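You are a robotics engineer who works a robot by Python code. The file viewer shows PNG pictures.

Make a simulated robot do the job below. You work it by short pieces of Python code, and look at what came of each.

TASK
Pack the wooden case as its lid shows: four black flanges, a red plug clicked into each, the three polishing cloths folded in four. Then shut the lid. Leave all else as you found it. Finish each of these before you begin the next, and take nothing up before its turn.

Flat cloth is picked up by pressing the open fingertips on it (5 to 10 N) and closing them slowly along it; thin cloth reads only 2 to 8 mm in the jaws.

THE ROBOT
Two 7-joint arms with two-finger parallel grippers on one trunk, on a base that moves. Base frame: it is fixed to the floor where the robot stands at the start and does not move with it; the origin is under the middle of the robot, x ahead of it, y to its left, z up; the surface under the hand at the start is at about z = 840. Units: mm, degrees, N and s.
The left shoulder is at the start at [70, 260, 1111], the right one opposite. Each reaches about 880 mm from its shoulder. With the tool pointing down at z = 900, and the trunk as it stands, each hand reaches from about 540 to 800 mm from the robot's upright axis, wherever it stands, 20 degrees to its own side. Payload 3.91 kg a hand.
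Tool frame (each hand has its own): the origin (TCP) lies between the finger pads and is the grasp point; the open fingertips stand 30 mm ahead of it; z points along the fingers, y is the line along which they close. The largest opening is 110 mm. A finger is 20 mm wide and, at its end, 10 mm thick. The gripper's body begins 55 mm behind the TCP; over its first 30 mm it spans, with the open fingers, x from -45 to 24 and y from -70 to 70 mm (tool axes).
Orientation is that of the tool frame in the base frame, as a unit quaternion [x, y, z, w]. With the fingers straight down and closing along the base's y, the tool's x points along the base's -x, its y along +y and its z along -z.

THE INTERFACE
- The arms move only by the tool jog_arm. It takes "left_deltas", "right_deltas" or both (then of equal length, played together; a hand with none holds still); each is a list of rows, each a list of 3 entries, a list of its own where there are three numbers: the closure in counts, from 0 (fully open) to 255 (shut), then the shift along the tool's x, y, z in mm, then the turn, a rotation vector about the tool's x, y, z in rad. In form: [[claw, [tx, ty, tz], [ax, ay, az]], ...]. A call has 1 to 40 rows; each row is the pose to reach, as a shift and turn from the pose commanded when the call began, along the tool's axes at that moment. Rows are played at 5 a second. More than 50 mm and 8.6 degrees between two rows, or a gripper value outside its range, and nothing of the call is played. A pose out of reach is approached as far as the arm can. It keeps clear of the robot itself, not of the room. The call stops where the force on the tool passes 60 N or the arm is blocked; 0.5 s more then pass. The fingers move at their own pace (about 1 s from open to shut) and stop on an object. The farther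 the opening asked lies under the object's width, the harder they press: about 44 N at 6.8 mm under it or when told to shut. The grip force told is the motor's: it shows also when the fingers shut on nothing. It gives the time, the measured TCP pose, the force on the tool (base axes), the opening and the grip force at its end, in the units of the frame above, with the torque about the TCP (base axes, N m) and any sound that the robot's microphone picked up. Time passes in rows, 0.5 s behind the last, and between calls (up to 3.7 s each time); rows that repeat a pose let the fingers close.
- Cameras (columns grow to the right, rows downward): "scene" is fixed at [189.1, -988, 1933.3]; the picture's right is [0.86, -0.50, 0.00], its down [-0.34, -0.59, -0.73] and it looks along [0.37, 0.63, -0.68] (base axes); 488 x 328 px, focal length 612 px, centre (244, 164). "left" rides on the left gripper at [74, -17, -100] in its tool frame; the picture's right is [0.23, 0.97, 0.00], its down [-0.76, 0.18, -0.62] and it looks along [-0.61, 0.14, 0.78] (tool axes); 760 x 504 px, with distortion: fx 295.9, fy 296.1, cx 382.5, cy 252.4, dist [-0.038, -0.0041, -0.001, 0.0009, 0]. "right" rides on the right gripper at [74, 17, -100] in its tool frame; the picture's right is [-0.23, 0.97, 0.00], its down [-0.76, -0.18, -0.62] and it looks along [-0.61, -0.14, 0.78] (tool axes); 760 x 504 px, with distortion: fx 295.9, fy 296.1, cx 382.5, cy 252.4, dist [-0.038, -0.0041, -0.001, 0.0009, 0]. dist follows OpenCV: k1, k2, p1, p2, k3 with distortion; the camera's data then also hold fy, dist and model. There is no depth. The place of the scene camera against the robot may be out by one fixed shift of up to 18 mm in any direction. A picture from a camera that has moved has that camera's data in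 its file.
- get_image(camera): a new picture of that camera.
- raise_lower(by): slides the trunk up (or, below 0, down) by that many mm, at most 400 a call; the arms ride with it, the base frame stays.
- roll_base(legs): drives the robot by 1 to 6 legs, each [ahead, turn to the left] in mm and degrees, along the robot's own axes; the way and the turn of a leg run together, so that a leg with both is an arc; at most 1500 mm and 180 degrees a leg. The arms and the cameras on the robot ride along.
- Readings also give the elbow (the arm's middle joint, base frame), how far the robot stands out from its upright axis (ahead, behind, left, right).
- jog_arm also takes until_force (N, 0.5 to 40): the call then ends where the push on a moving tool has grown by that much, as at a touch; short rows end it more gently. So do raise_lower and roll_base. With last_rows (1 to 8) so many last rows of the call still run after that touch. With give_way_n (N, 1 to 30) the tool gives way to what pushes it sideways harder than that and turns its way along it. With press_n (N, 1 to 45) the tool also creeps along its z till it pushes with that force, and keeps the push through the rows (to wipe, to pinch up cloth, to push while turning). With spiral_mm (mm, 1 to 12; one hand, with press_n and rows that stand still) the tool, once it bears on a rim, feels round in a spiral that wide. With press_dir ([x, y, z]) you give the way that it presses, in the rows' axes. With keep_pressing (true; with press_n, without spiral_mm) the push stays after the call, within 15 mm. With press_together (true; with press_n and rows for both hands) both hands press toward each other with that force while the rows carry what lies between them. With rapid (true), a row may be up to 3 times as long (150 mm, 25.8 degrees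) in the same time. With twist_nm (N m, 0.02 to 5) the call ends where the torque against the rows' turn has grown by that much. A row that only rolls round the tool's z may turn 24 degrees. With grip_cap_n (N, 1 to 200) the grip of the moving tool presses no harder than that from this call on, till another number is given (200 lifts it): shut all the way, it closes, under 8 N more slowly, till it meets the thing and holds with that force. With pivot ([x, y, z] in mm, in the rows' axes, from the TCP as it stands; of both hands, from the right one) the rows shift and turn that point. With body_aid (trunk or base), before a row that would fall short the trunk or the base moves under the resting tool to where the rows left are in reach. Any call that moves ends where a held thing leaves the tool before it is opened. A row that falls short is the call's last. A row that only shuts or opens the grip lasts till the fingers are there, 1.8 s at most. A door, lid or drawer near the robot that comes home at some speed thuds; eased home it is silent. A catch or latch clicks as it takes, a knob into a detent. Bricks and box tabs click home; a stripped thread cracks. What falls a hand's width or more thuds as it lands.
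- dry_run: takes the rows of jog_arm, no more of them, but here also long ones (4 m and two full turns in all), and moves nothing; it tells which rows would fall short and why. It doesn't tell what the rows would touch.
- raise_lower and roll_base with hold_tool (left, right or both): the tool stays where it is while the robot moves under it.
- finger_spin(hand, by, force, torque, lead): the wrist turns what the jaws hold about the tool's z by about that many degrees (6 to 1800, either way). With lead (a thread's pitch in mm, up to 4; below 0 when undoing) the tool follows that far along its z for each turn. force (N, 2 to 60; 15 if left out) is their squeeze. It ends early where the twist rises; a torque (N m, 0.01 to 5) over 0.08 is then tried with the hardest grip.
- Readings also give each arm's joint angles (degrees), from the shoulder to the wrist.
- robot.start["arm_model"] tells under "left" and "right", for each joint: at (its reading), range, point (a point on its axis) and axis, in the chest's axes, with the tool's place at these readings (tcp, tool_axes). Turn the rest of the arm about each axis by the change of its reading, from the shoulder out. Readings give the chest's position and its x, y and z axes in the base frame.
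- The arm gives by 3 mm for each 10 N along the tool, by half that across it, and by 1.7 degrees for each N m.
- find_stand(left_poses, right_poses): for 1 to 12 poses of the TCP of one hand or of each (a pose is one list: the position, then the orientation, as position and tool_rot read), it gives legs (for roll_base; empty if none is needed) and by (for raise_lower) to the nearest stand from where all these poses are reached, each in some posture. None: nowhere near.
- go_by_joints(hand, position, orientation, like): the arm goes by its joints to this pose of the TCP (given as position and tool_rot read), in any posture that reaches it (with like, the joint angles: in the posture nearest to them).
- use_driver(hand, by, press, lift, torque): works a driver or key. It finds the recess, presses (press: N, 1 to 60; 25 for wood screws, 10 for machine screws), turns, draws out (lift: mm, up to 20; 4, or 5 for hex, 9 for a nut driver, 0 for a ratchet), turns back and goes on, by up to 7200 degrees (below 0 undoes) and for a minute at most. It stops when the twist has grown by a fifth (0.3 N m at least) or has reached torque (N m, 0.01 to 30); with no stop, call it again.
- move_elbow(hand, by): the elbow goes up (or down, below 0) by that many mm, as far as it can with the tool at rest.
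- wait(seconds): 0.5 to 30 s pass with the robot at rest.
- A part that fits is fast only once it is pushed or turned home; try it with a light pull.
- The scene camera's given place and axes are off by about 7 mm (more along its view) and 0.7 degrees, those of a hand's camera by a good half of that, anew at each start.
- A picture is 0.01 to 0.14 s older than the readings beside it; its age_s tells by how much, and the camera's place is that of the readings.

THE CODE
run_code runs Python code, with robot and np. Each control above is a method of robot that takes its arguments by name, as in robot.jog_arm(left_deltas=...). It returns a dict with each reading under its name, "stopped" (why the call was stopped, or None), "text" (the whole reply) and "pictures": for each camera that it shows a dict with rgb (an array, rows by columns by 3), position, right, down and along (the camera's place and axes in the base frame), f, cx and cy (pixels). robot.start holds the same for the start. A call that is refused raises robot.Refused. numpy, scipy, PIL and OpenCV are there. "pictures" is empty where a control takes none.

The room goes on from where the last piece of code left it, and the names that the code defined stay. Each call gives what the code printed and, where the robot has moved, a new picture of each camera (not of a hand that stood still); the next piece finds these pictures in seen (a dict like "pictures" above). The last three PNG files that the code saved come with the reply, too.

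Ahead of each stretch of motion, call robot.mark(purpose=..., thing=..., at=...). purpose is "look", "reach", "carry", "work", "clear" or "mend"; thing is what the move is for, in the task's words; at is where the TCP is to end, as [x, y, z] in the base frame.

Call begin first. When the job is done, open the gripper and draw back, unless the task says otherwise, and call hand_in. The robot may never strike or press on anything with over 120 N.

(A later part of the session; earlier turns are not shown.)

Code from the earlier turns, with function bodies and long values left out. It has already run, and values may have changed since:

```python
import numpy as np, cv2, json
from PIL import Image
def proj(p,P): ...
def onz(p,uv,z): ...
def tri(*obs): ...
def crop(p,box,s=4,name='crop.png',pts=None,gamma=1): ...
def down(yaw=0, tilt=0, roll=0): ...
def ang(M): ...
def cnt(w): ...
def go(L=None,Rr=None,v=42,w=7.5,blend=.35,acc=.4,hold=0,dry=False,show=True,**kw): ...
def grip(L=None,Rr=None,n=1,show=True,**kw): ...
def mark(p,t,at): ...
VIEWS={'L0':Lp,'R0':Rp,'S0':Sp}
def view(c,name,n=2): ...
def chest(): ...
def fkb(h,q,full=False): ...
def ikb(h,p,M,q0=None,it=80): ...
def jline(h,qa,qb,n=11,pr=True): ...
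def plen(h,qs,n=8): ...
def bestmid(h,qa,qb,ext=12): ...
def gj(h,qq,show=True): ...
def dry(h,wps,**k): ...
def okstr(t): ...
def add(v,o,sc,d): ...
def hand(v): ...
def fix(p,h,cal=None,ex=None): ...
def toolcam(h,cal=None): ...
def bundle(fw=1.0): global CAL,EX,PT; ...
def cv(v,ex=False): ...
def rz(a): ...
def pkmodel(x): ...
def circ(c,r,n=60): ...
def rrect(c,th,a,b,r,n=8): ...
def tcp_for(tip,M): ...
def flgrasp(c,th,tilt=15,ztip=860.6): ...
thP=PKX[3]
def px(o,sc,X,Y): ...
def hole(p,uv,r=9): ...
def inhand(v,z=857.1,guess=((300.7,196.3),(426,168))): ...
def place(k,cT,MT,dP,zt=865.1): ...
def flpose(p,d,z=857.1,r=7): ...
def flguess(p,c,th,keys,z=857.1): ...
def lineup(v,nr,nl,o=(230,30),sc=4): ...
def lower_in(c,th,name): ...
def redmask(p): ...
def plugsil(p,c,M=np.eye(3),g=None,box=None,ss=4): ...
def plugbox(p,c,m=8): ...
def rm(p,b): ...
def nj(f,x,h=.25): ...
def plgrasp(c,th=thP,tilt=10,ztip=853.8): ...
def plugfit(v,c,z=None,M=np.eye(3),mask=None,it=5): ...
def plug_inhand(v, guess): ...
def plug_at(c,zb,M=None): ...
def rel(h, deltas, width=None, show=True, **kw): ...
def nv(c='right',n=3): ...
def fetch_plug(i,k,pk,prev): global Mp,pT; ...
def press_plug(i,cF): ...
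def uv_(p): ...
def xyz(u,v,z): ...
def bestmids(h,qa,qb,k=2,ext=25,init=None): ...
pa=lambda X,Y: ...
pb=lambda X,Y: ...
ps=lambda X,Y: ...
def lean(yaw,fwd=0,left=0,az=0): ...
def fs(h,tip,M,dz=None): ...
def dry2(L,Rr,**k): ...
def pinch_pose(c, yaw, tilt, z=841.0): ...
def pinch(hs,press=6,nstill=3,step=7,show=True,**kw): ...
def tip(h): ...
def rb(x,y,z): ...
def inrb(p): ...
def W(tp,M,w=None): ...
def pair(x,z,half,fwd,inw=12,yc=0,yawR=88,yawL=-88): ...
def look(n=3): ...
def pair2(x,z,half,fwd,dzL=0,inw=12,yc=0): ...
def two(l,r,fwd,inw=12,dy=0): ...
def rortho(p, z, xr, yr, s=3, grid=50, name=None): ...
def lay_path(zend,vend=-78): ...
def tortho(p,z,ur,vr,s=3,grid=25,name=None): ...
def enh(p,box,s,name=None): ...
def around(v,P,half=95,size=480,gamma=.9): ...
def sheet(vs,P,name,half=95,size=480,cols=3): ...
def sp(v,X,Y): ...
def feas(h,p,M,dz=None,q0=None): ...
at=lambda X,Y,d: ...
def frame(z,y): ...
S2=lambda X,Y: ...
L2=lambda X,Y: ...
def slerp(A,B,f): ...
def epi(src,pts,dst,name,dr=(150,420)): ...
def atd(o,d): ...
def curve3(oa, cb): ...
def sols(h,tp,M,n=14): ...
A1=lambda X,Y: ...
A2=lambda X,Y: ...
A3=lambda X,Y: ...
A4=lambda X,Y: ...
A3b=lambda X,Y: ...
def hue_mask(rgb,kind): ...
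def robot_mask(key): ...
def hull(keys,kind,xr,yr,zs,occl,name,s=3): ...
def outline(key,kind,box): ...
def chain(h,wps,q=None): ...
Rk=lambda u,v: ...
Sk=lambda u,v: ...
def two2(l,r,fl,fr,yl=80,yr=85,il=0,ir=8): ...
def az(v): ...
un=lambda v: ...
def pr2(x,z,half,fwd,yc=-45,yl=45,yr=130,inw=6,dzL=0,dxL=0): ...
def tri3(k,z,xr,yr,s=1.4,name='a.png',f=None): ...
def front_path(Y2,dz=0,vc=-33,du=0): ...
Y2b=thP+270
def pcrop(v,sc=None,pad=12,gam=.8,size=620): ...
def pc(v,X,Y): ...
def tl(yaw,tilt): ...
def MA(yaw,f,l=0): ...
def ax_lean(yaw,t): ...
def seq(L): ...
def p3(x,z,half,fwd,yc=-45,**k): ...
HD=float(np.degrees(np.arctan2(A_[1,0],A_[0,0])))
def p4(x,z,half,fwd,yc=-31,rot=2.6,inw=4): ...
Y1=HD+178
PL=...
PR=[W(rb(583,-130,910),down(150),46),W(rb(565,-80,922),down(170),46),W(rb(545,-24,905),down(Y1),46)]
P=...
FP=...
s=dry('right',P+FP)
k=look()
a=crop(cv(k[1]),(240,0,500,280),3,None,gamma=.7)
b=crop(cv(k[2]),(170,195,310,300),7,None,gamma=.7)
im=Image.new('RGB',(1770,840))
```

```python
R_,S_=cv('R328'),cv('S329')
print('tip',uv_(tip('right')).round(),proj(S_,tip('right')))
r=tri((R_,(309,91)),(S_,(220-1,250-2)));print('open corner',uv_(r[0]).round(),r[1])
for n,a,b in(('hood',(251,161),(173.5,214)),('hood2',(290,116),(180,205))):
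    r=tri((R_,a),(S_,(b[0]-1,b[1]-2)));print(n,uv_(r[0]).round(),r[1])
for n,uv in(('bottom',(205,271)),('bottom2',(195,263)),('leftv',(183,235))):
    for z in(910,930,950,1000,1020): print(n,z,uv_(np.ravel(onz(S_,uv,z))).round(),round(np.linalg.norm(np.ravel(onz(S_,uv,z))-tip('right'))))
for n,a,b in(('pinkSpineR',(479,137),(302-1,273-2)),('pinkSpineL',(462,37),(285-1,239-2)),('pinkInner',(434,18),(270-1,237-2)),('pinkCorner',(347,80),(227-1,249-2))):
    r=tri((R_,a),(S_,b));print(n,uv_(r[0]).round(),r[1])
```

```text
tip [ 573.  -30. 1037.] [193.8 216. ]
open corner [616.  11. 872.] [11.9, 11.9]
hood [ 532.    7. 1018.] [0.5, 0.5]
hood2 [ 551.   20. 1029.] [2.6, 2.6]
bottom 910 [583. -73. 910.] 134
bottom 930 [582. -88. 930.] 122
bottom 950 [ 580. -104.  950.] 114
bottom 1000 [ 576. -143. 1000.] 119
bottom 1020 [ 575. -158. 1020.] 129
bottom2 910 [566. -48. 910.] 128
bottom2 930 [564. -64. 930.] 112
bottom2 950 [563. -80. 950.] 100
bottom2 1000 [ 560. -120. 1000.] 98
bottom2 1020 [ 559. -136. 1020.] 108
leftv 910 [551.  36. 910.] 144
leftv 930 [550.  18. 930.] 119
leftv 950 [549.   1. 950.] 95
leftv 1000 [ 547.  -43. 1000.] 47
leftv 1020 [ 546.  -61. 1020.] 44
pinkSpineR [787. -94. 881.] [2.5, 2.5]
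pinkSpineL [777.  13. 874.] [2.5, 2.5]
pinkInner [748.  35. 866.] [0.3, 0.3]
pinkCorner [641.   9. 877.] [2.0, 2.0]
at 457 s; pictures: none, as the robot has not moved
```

```python
FP=[W(xyz(597,-30,995),lean(Y2b,24,0,thP)),W(xyz(659,-30,963),lean(Y2b,16,0,thP)),W(xyz(728,-30,924),lean(Y2b,5,0,thP)),W(xyz(764,-30,893),lean(Y2b,-5,0,thP))]
s=dry('right',FP);assert 'every row' in s,s
mark('carry','purple polishing cloth',FP[-1][0])
go(Rr=FP,v=[22,18,16,12],w=5)
k=look()
a=crop(cv(k[1]),(100,0,600,330),2,None,gamma=.7);b=crop(cv(k[2]),(190,195,330,310),6,None,gamma=.7)
im=Image.new('RGB',(1850,700));im.paste(a,(0,0));im.paste(b,(1010,0));im.save('a.png')
tri3(k[1:],880,(590,840),(-150,100),3,'b.png',f=tortho)
```

```text
t 460.8 stopped: None ["right joints allow a turn about the tool's z of: [340.0, -60.0]"] chest [65.6, 6.7, 1408.6]
  right [717.2, -271.2, 923.1] ypr [-108.4, 0.1, -4.7] F [0.4, -0.3, 0.2] T [0.02, 0.07, -0.01] w 8.1 g 39.4 q [78, 30, -125, 52, -53, 19, -120]
['L330', 'R331', 'S332']
at 461 s; pictures: scene, right, a.png, b.png
```

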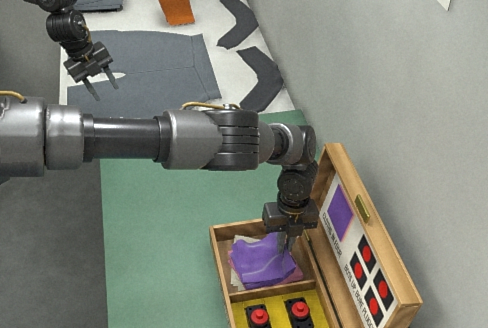

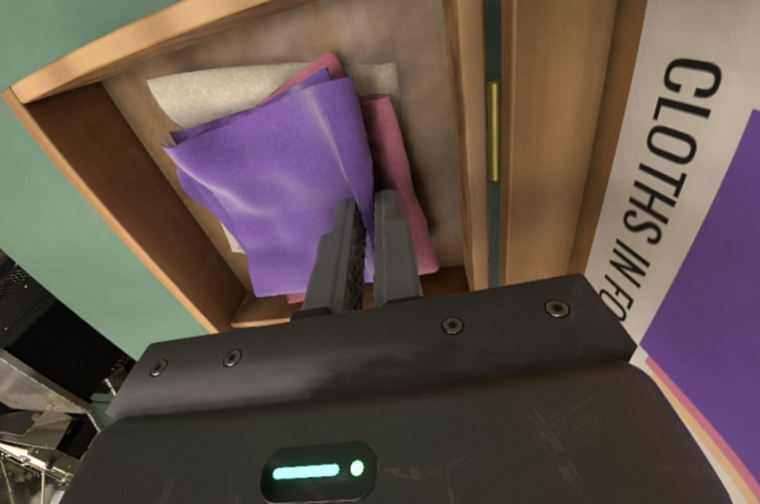

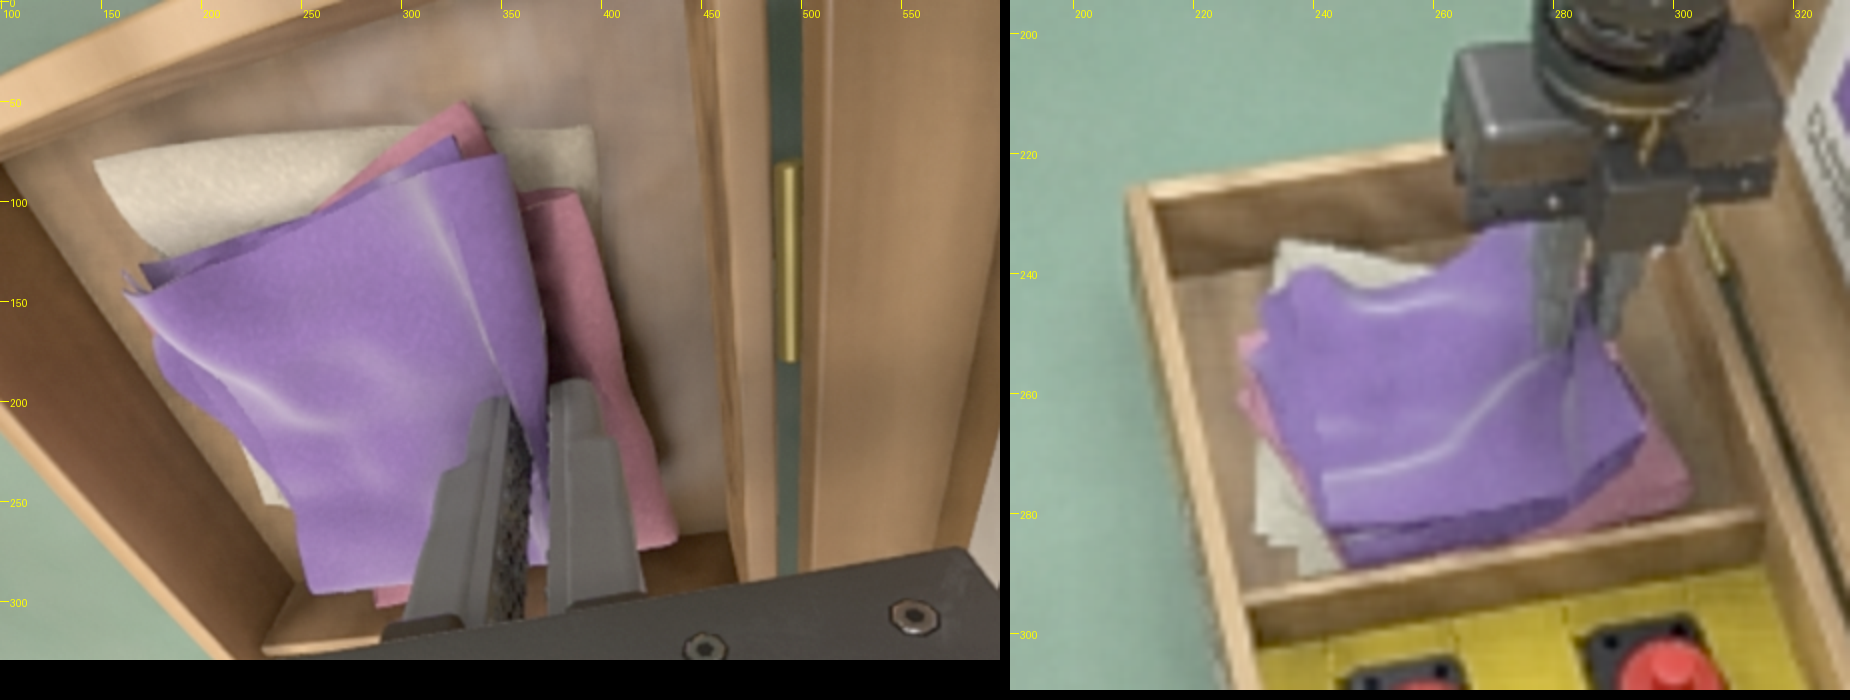

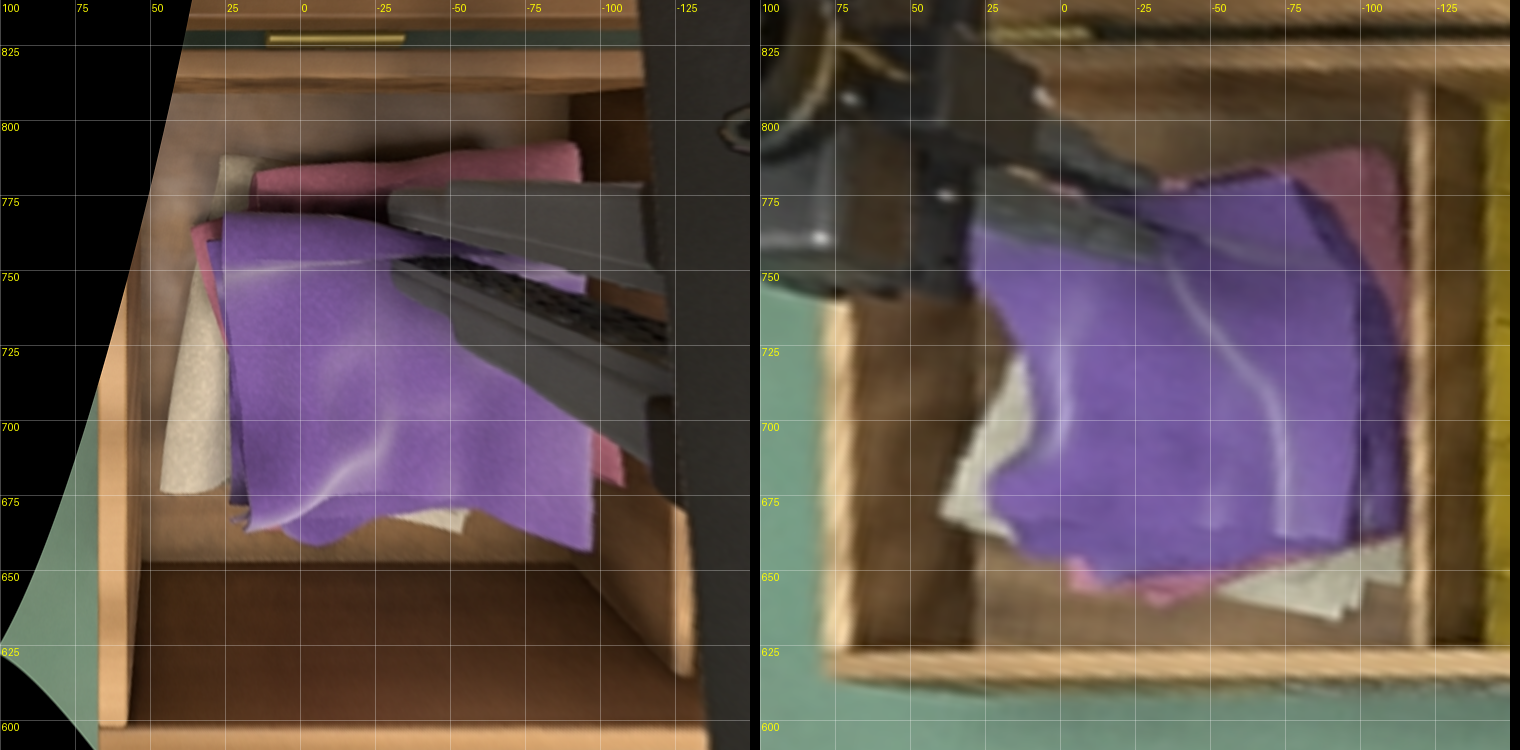

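```python
M=lean(Y2b,-5,0,thP)
P=[W(xyz(767,-30,893),M,15),W(xyz(774,-30,895),M,28),W(xyz(776,-30,912),M,30),W(xyz(762,-20,965),lean(Y2b,2,0,thP),32)]
s=dry('right',P);assert 'every row' in s,s
mark('clear','purple polishing cloth',P[-1][0])
go(Rr=P,v=[3,4,10,22],w=5,blend=.2)
k=look()
a=crop(cv(k[1]),(100,0,600,330),2,None,gamma=.7);b=crop(cv(k[2]),(190,195,330,310),6,None,gamma=.7)
im=Image.new('RGB',(1850,700));im.paste(a,(0,0));im.paste(b,(1010,0));im.save('a.png')
tri3(k[1:],882,(590,840),(-150,100),3,'b.png',f=tortho)
```

```text
t 463.5 stopped: None ["right joints allow a turn about the tool's z of: [300.0, -70.0]"] chest [65.8, 6.6, 1408.6]
  right [716.2, -259.9, 995.4] ypr [-108.4, -0.0, 1.7] F [0.4, -0.2, 0.4] T [0.02, 0.04, 0.0] w 32.1 g 0.1 q [88, 37, -122, 72, -57, 6, -112]
['L333', 'R334', 'S335']
at 464 s; pictures: scene, right, a.png, b.png
```

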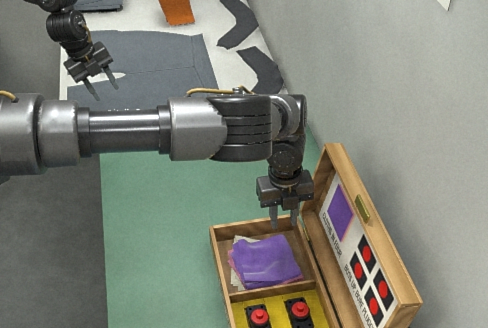

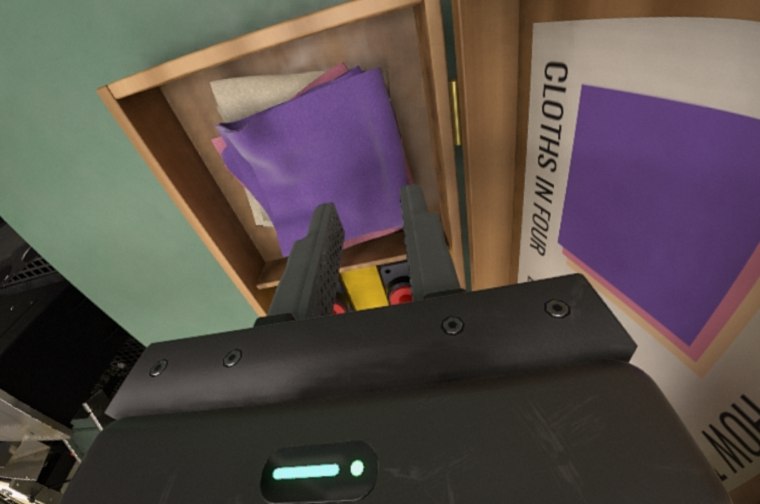

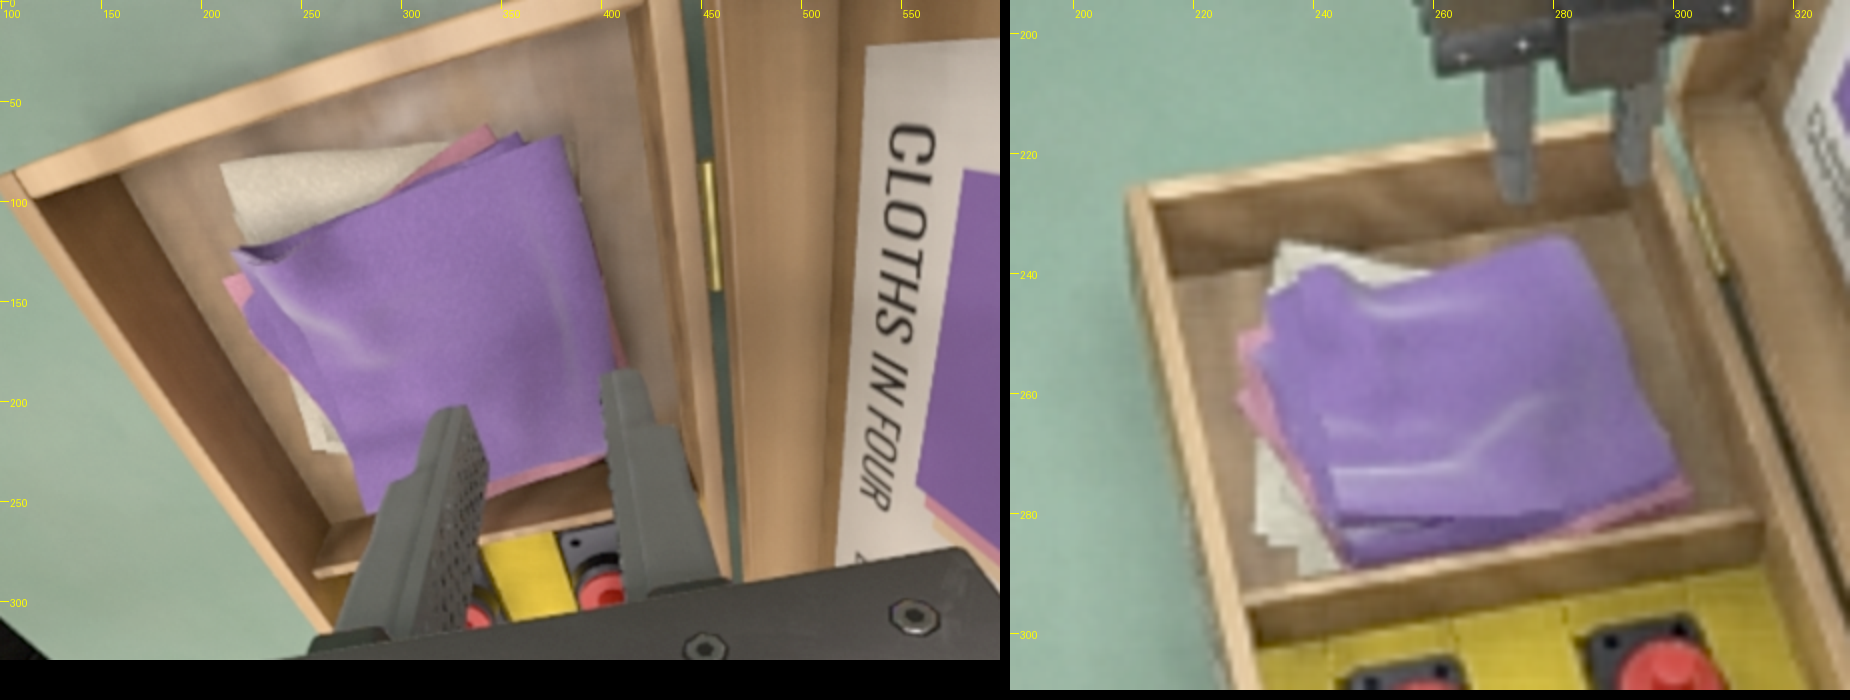

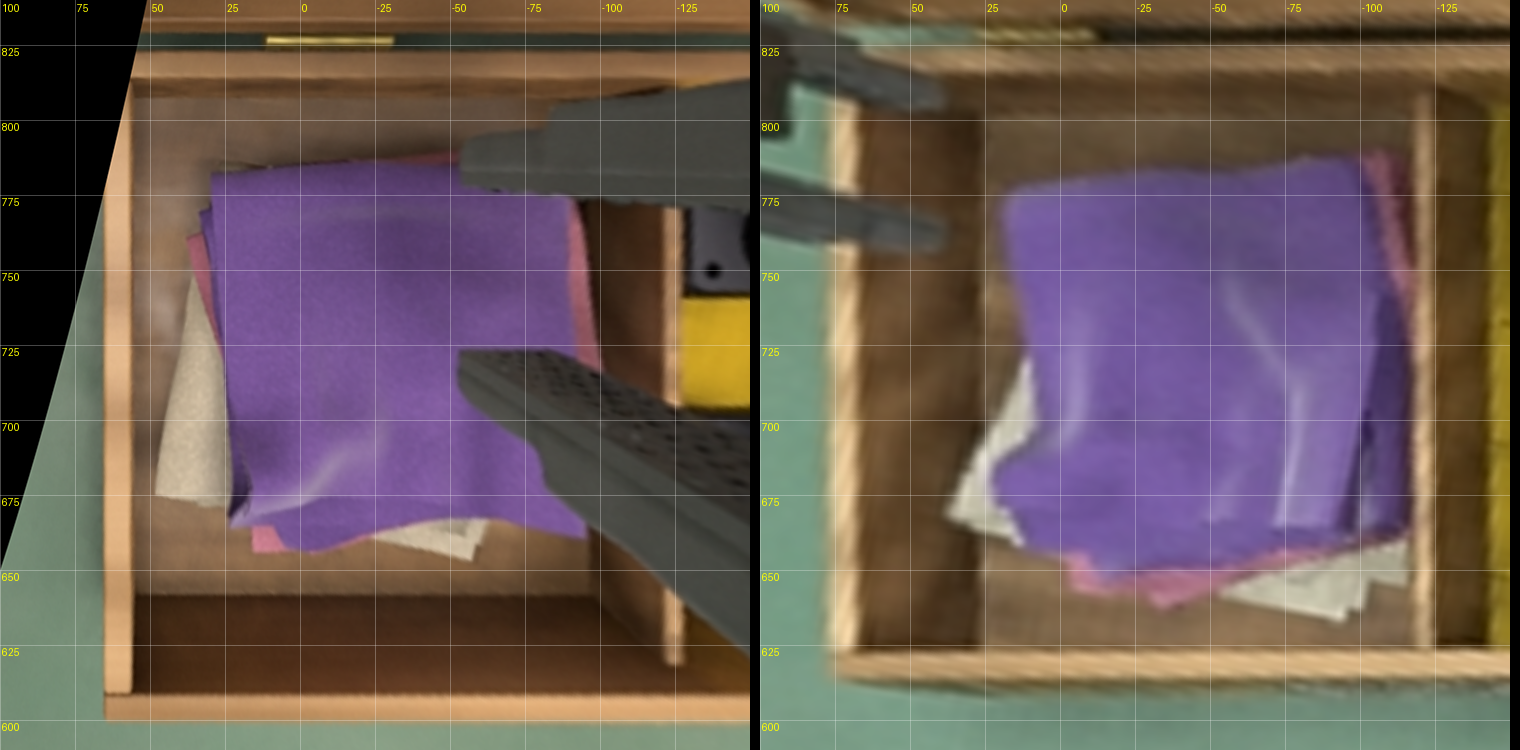

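```python
Tb=xyz(885,-145,1110)
c=[]
for v in VIEWS:
    p=cv(v);u=proj(p,Tb)
    if np.isnan(u).any() or not(15<u[0]<p['rgb'].shape[1]-10 and 15<u[1]<p['rgb'].shape[0]-15): continue
    if v[0]!='S' and u[1]>280: continue
    d=np.linalg.norm(p['position']-Tb)
    if not any(np.linalg.norm(p['position']-q[2])<40 for q in c): c.append((round(d),v,p['position']))
c.sort(key=lambda a:a[0])
for d,v,p in c: print(v,d,uv_(p).round(),proj(cv(v),Tb).round())
vs=[a[1] for a in c[:8]]+['S335']
sheet(vs,Tb,'a.png',half=70,size=520)
```

```text
R328 403 [ 531.   42. 1163.] [748. 205.]
L40 522 [ 530.  210. 1254.] [618. 239.]
R1 696 [ 439. -370. 1594.] [460. 279.]
L1 751 [ 387.   67. 1630.] [170. 213.]
L198 761 [ 448.  458. 1267.] [394. 278.]
S0 1172 [ 504. -876. 1944.] [366. 209.]
at 464 s; pictures: a.png
```

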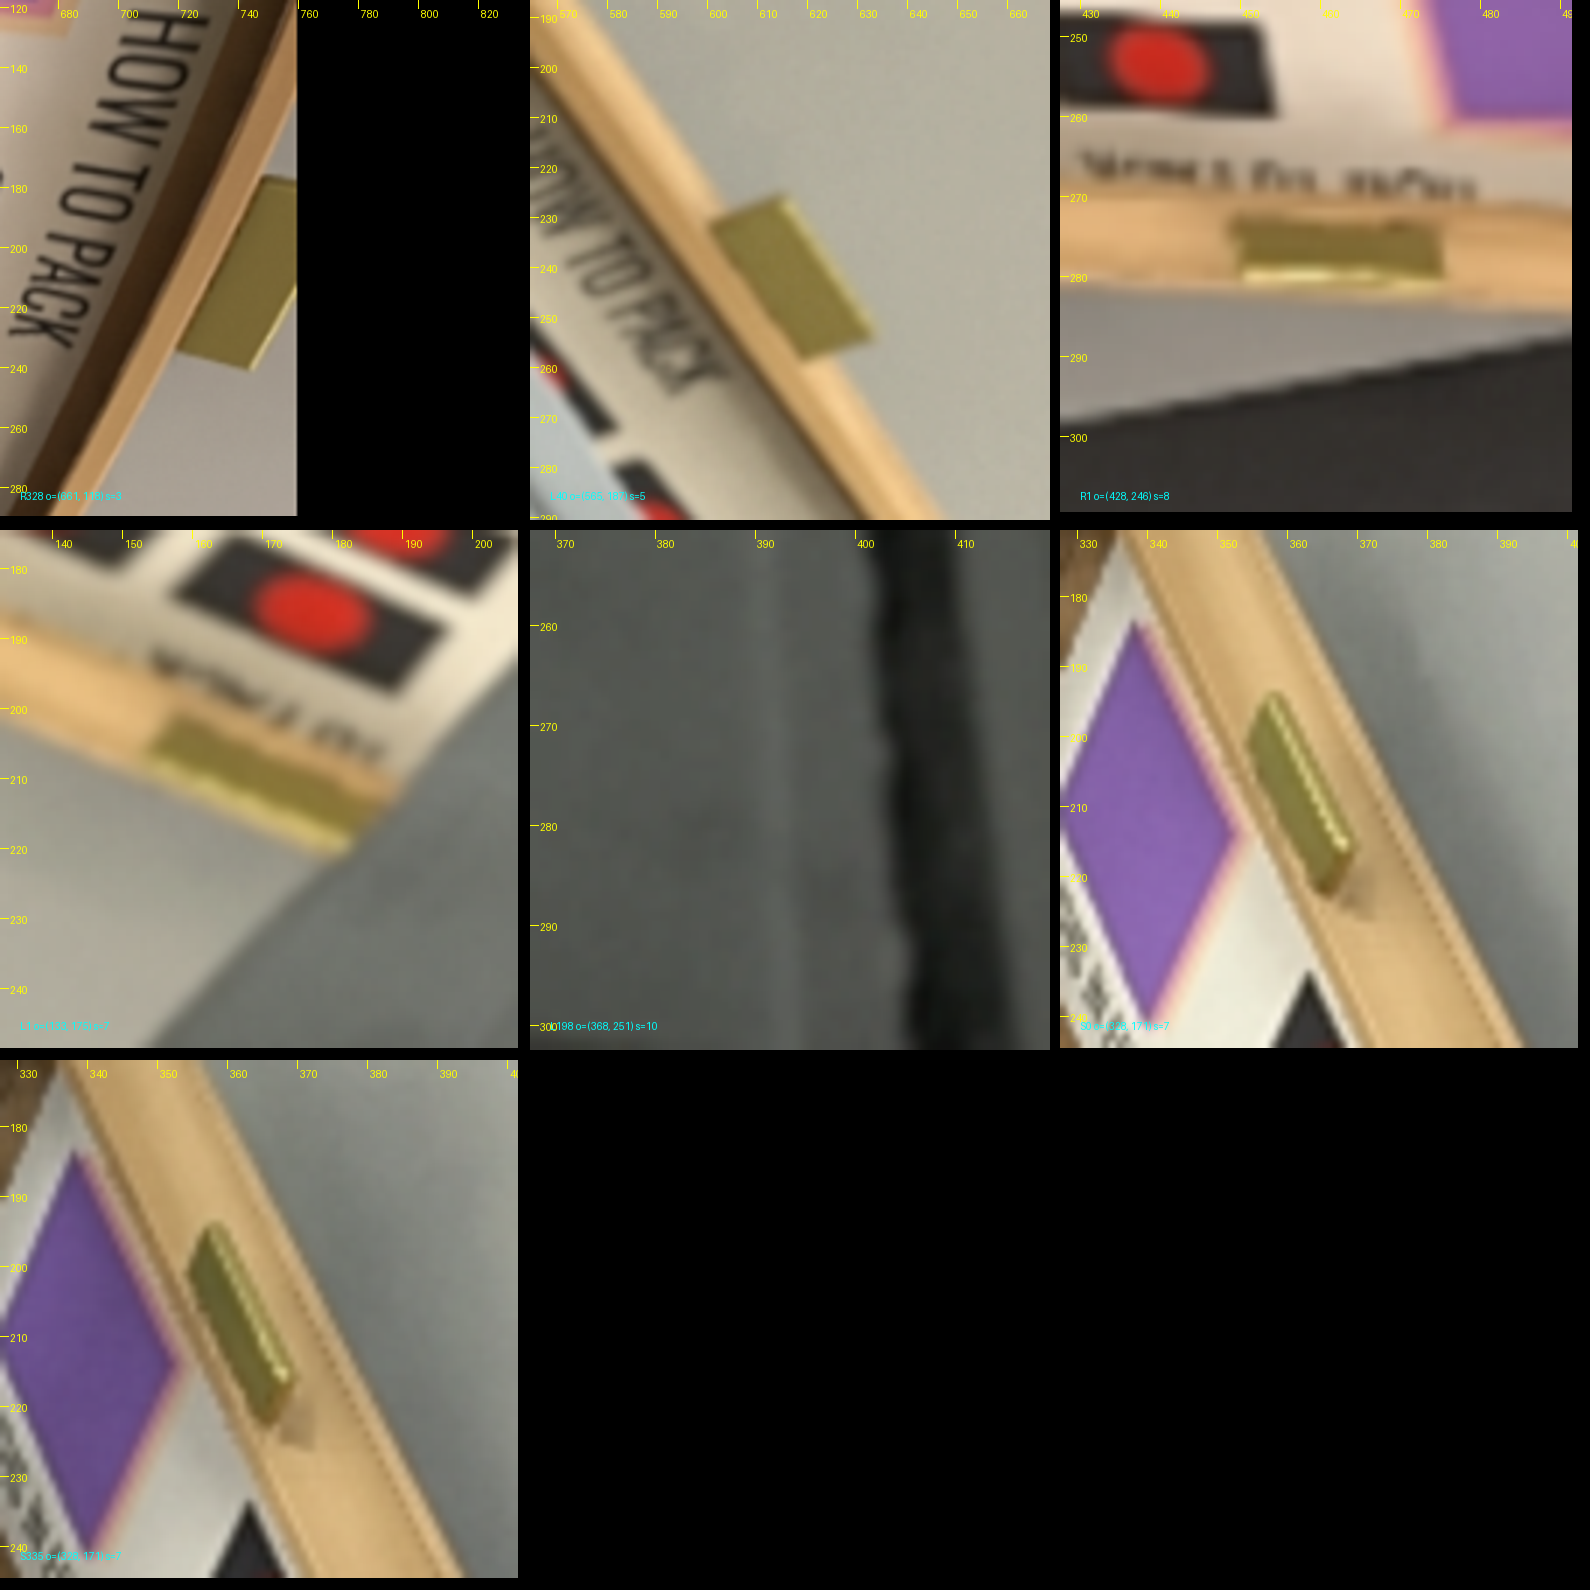

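```python
T={
'baseL':[('R328',(748,176)),('L40',(600.5,231.5)),('R1',(475,273.5)),('L1',(156.5,200.5)),('S335',(354,201))],
'baseR':[('R328',(719,234)),('L40',(619,259)),('R1',(448.5,272.8)),('S335',(365,223))],
'topL':[('L40',(614,226.5)),('R1',(475,280)),('L1',(153.5,206)),('S335',(356.5,194.5))],
'topR':[('R328',(743.5,240.5)),('L40',(632.5,254.5)),('R1',(450.5,279)),('L1',(181,219)),('S335',(367.5,216))]}
TB={}
for n,o in T.items():
    X,e=tri(*[(cv(v),np.array(uv)-([1,1] if v[0]=='S' else 0)) for v,uv in o]);TB[n]=uv_(X);print(n,TB[n].round(1),e)
    if len(o)>3:
        X,e=tri(*[(cv(v),uv) for v,uv in o if v[0]!='S']);print('   noS',uv_(X).round(1),e)
print({k:uv_(v).round(1) for k,v in PT.items()})
```

```text
baseL [ 867.6 -127.4 1110.8] [15.7, 18.5, 11.0, 43.7, 6.3]
   noS [ 870.5 -129.8 1107.9] [15.7, 17.5, 14.8, 42.7]
baseR [ 873.3 -172.8 1103.4] [1.6, 2.2, 1.5, 1.9]
   noS [ 874.2 -173.8 1102.5] [1.5, 1.7, 1.3]
topL [ 867.5 -132.  1131.6] [25.7, 10.2, 34.6, 7.0]
   noS [ 870.9 -135.1 1127.1] [24.0, 15.1, 33.4]
topR [ 878.4 -158.2 1116.5] [15.7, 11.1, 11.8, 37.7, 6.0]
   noS [ 874.7 -155.4 1119.3] [15.5, 9.9, 15.9, 36.2]
{'Afl': array([ 696. , -246.8,  857.6]), 'Afr': array([ 696.1, -328.6,  856.8]), 'Anl': array([ 651.7, -246.3,  857.2]), 'Anr': array([ 652. , -328.5,  856.2]), 'Bfl': array([ 695.6, -142.5,  856.4]), 'Bfr': array([ 696.6, -224.2,  856.7]), 'Bnl': array([ 652. , -142.7,  857.1]), 'Bnr': array([ 651.8, -224.5,  856.8]), 'Cfl': array([ 781.9, -246.6,  857.3]), 'Cfr': array([ 781.8, -328.7,  856.9]), 'Cnl': array([ 738.5, -246.9,  856.5]), 'Cnr': array([ 738. , -328.6,  856.9]), 'Dfl': array([ 781.6, -142.5,  856.5]), 'Dfr': array([ 782.2, -224. ,  856.4]), 'Dnl': array([ 738.4, -142.9,  856.5]), 'Dnr': array([ 738.6, -224.9,  856.6]), 'F1a':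 array([ 476.6, -266.7,  857.1]), 'F1b': array([ 466.2, -205.7,  857.1]), 'F1c': array([ 490.7, -201.6,  857.2]), 'F1d': array([ 501.1, -262.6,  857.3]), 'F2a': array([ 428.8, -131.2,  857. ]), 'F2b': array([429.9, -68.2, 855.8]), 'F2c': array([454.7, -72.1, 861. ]), 'F2d': array([ 453.9, -131. ,  856.1]), 'F3a': array([437. ,  30.4, 857.3]), 'F3b': array([469.5,  82.3, 858.4]), 'F3c': array([490.7,  69.3, 857.8]), 'F3d': array([458.2,  17.1, 857.3]), 'F4a': array([611. , 121.7, 857.2]), 'F4b': array([598.4, 182.2, 858.2]), 'F4d': array([635.3, 127.2, 857. ]), 'LLo': array([ 907.8,   66.6, 1093.1]), 'LRi': array([ 869.5, -353.8, 1104.3]), 'LRo': array([ 908.9, -353.6, 1097.9]), 'bFL': array([612.7,  63.4, 841.5]), 'bFR': array([ 613.2, -353.8,  840.3]), 'card': array([ 865.5, -325. ,  912.8]), 'flBL': array([811.5,  54.9, 848.8]), 'lbl': array([614.8, -61.4, 850.8]), 'lbr': array([ 611.5, -224.9,  853.8]), 'ltl': array([609.9, -67.6, 880.6]), 'ltr': array([ 612.4, -224.5,  878.9]), 'p1': array([ 560.7, -153.7,  862. ]), 'p2': array([510.9, -80.6, 861. ]), 'p3': array([553.3,  25.9, 861.9]), 'p4': array([544.4,  91.6, 861.1]), 'r1': array([ 876.7, -263.6,  969.4]), 'r2': array([ 876.7, -177.3,  968.8]), 'r3': array([ 887.9, -263.6, 1018.9]), 'r4': array([ 887.4, -177.2, 1018.7]), 'tBL': array([817.2,  62.8, 897.5]), 'tBR': array([ 820.8, -354.9,  897.4]), 'tFL': array([613.3,  64.3, 896.7]), 'tFR': array([ 613.4, -354.3,  895.5])}
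at 464 s; pictures: none, as the robot has not moved
```

```python
T={
'baseL':[('R328',(748,176)),('L40',(600.5,231.5)),('R1',(475,273.5)),('S335',(354,201))],
'baseR':[('R328',(719,234)),('L40',(619,259)),('R1',(448.5,272.8)),('L1',(156.5,200.5)),('S335',(365,223))],
'topL':[('L40',(614,226.5)),('R1',(475,280)),('L1',(181,219)),('S335',(356.5,194.5))],
'topR':[('R328',(743.5,240.5)),('L40',(632.5,254.5)),('R1',(450.5,279)),('L1',(153.5,206)),('S335',(367.5,216))]}
for n,o in T.items():
    X,e=tri(*[(cv(v),np.array(uv)-([1,1] if v[0]=='S' else 0)) for v,uv in o]);TB[n]=uv_(X);print(n,TB[n].round(1),e)
    X,e=tri(*[(cv(v),uv) for v,uv in o if v[0]!='S']);print('   noS',uv_(X).round(1),e)
im=Image.new('RGB',(1560,1020))
im.paste(crop(cv('R334'),(430,20,530,220),5,None,gamma=.7),(0,0));im.paste(crop(cv('R331'),(440,30,560,230),5,None,gamma=.7),(510,0));im.paste(crop(cv('S335'),(285,130,440,328),3,None,gamma=.8),(1110,0));im.save('a.png')
```

```text
baseL [ 872.5 -112.4 1103.2] [1.9, 1.5, 0.3, 0.4]
   noS [ 872.6 -112.6 1103. ] [1.8, 1.5, 0.5]
baseR [ 873.2 -173.8 1103.9] [0.9, 3.0, 1.0, 2.7, 2.3]
   noS [ 874.6 -174.9 1102.7] [0.7, 2.3, 1.8, 2.2]
topL [ 876.7 -114.8 1120.5] [3.4, 0.6, 3.9, 2.6]
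   noS [ 879.4 -116.  1118.6] [2.0, 1.9, 3.3]
topR [ 875.7 -171.9 1121. ] [1.7, 2.8, 1.3, 1.0, 1.8]
   noS [ 876.3 -172.6 1120.2] [1.7, 2.4, 1.6, 0.7]
at 464 s; pictures: a.png
```

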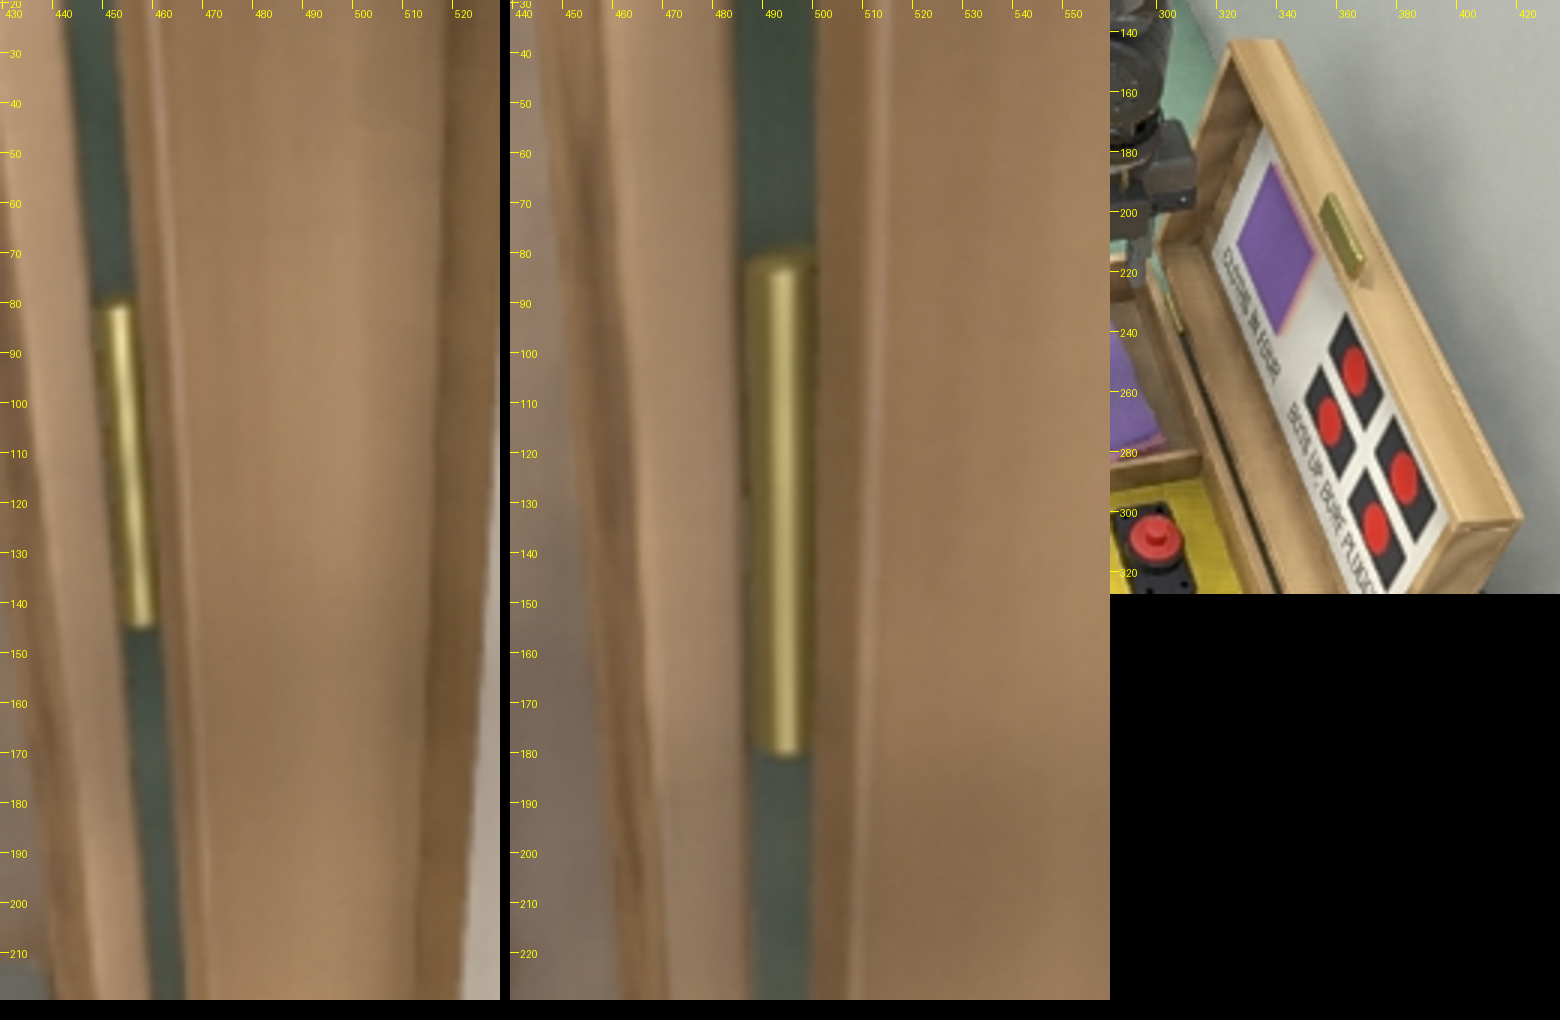

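```python
for a,b in(((452.5,80),(493.5,81)),((457.5,144.5),(493.5,180))):
    X,e=tri((cv('R334'),a),(cv('R331'),b));print(uv_(X).round(1),e)
    X,e=tri((cv('R334'),a),(cv('R331'),b),(cv('R328'),(515.5,22) if a[1]<100 else (514,65)));print('  +328',uv_(X).round(1),e)
crop(cv('R328'),(480,0,560,300),4,'a.png',gamma=.7)
print(crop(cv('L40'),(440,60,760,420),3,'b.png',gamma=.8).size)
```

```text
[823.8  14.3 894.4] [0.1, 0.1]
  +328 [823.3  14.4 897.4] [0.4, 0.5, 0.9]
[822.7 -24.3 898.8] [0.1, 0.1]
  +328 [823.2 -25.5 896.3] [0.3, 0.1, 0.2]
(960, 1080)
at 464 s; pictures: a.png, b.png
```

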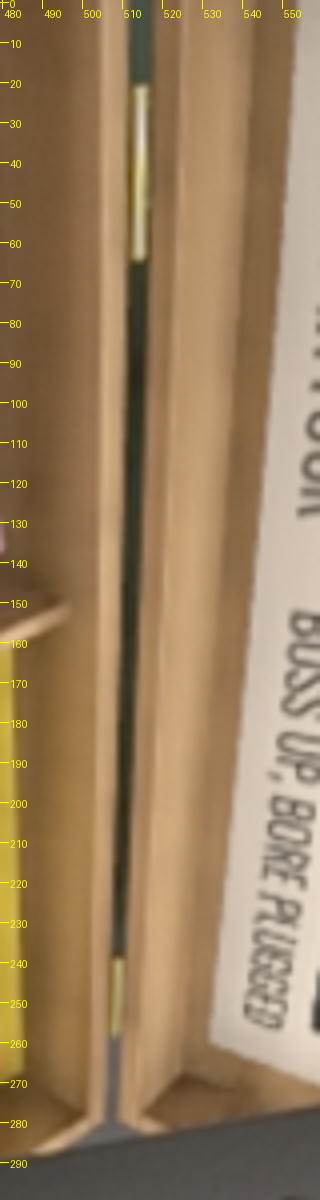

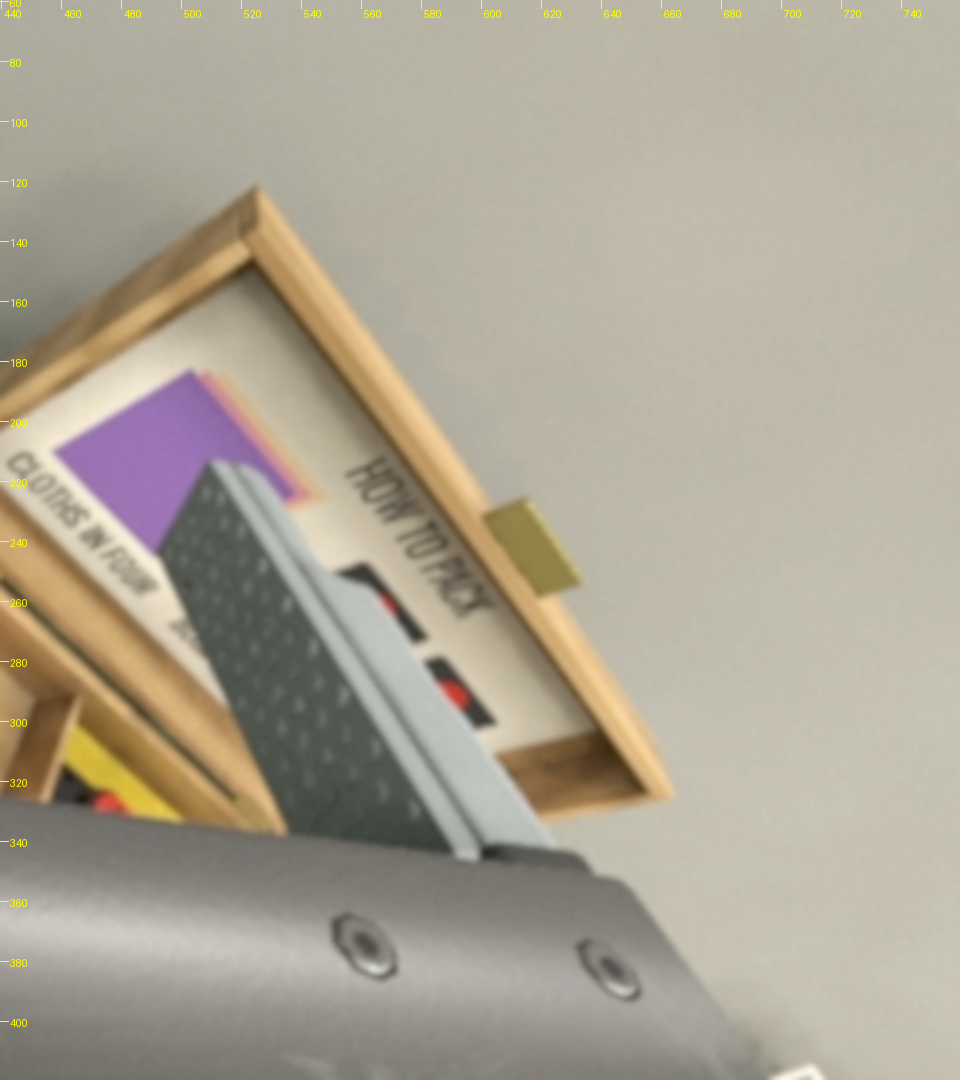

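```python
HG=np.array([823.2,896.5]);Y3=thP+180;VT=-143.5
def lidpt(th,r,h):
    t=np.radians(th);er=np.array([-np.cos(t),np.sin(t)]);eh=np.array([np.sin(t),np.cos(t)]);return HG+r*er+h*eh
def lidW(th,ln,back=0,w=None,r=225,h=8.5,s=6.5,v=None):
    p=lidpt(th,r,h);a=np.array([np.sin(np.radians(ln)),-np.cos(np.radians(ln))]);p=p+(s-back)*a
    return W(xyz(p[0],VT if v is None else v,p[1]),lean(Y3,ln,0,thP),w)
print(lidpt(102,225,8.5),lidpt(0,225,8.5),lidpt(102,212.6,5.7),lidpt(102,210.2,0))
AP=[W(xyz(738,-55,1050),lean(Y2b-25,12,0,thP),55),W(xyz(790,-122,1152),lean(Y2b-70,24,0,thP),80),lidW(102,25,40,88)]
for l0,l1 in((25,50),(25,40),(25,30),(20,20)):
    arc=[lidW(th,l0+(l1-l0)*(102-th)/102) for th in np.linspace(102,0,13)]
    print(l0,l1,dry('right',AP+arc+[lidW(0,l1,60)])[:330])
```

```text
[ 878.29 1114.82] [598.2 905. ] [ 872.98 1103.27] [ 866.9  1102.11]
25 50 [28] right hand would fall short: row 23, 24, 25, 26, 27, 28 (row 23: joint 3, 5 at its end (1 is at the shoulder); short by 31.0 mm and 2.0 degrees; the last pose is in reach with the trunk moved by -50.0 mm; with body_aid the robot looks for a place from which the rows are in reach)
25 40 [28] right hand would fall short: row 26, 27, 28 (row 26: joint 3 at its end (1 is at the shoulder); short by 19.0 mm and 0.0 degrees; another posture of the arm reaches the last pose; with body_aid the robot looks for a place from which the rows are in reach)
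25 30 [27] every row is in reach
20 20 [27] every row is in reach
at 464 s; pictures: scene
```

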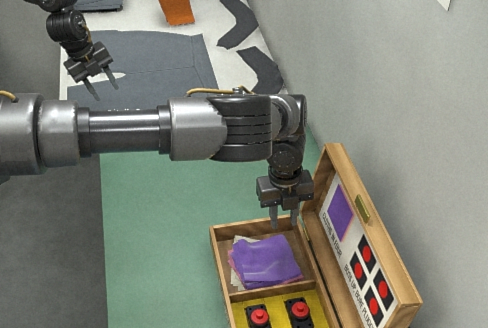

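```python
arc=[lidW(th,22+(26-22)*(102-th)/102) for th in np.linspace(102,0,7)]
AP=[W(xyz(738,-55,1050),lean(Y2b-25,12,0,thP),55),W(xyz(790,-122,1152),lean(Y2b-70,22,0,thP),80),lidW(102,22,38,86)]
print(*chain('right',AP+arc),sep='\n')
s=dry('right',AP+arc);print(s);assert 'every row' in s
mark('reach','lid of the wooden case',AP[-1][0])
go(Rr=AP,v=34,w=6.5)
k=look()
crop(cv(k[1]),(220,60,540,300),5,'a.png',gamma=.8);
```

```text
[98, 49, -119, 100, -65, -10, -76] e0
[113, 59, -121, 103, -70, -12, -39] e0
[107, 57, -117, 82, -66, -7, -36] e0
[99, 56, -113, 76, -63, -8, -39] e0
[104, 62, -116, 96, -66, -15, -27] e0
[105, 65, -118, 112, -69, -22, -15] e0
[101, 66, -119, 124, -69, -31, -5] e0
[90, 65, -119, 129, -67, -42, 1] e0
[73, 63, -112, 127, -62, -53, -2] e0
[49, 64, -95, 119, -46, -60, -23] e0
[26] every row is in reach
t 467.4 stopped: None ["right joints allow a turn about the tool's z of: [210.0, -140.0]"] chest [65.6, 6.4, 1410.1]
  right [765.8, -406.9, 1172.0] ypr [161.4, -21.9, -0.2] F [-0.1, 0.0, -0.1] T [0.0, -0.02, -0.01] w 84.2 g 0.0 q [103, 58, -111, 81, -68, -9, -37]
['L336', 'R337', 'S338']
at 467 s; pictures: scene, right, a.png
```

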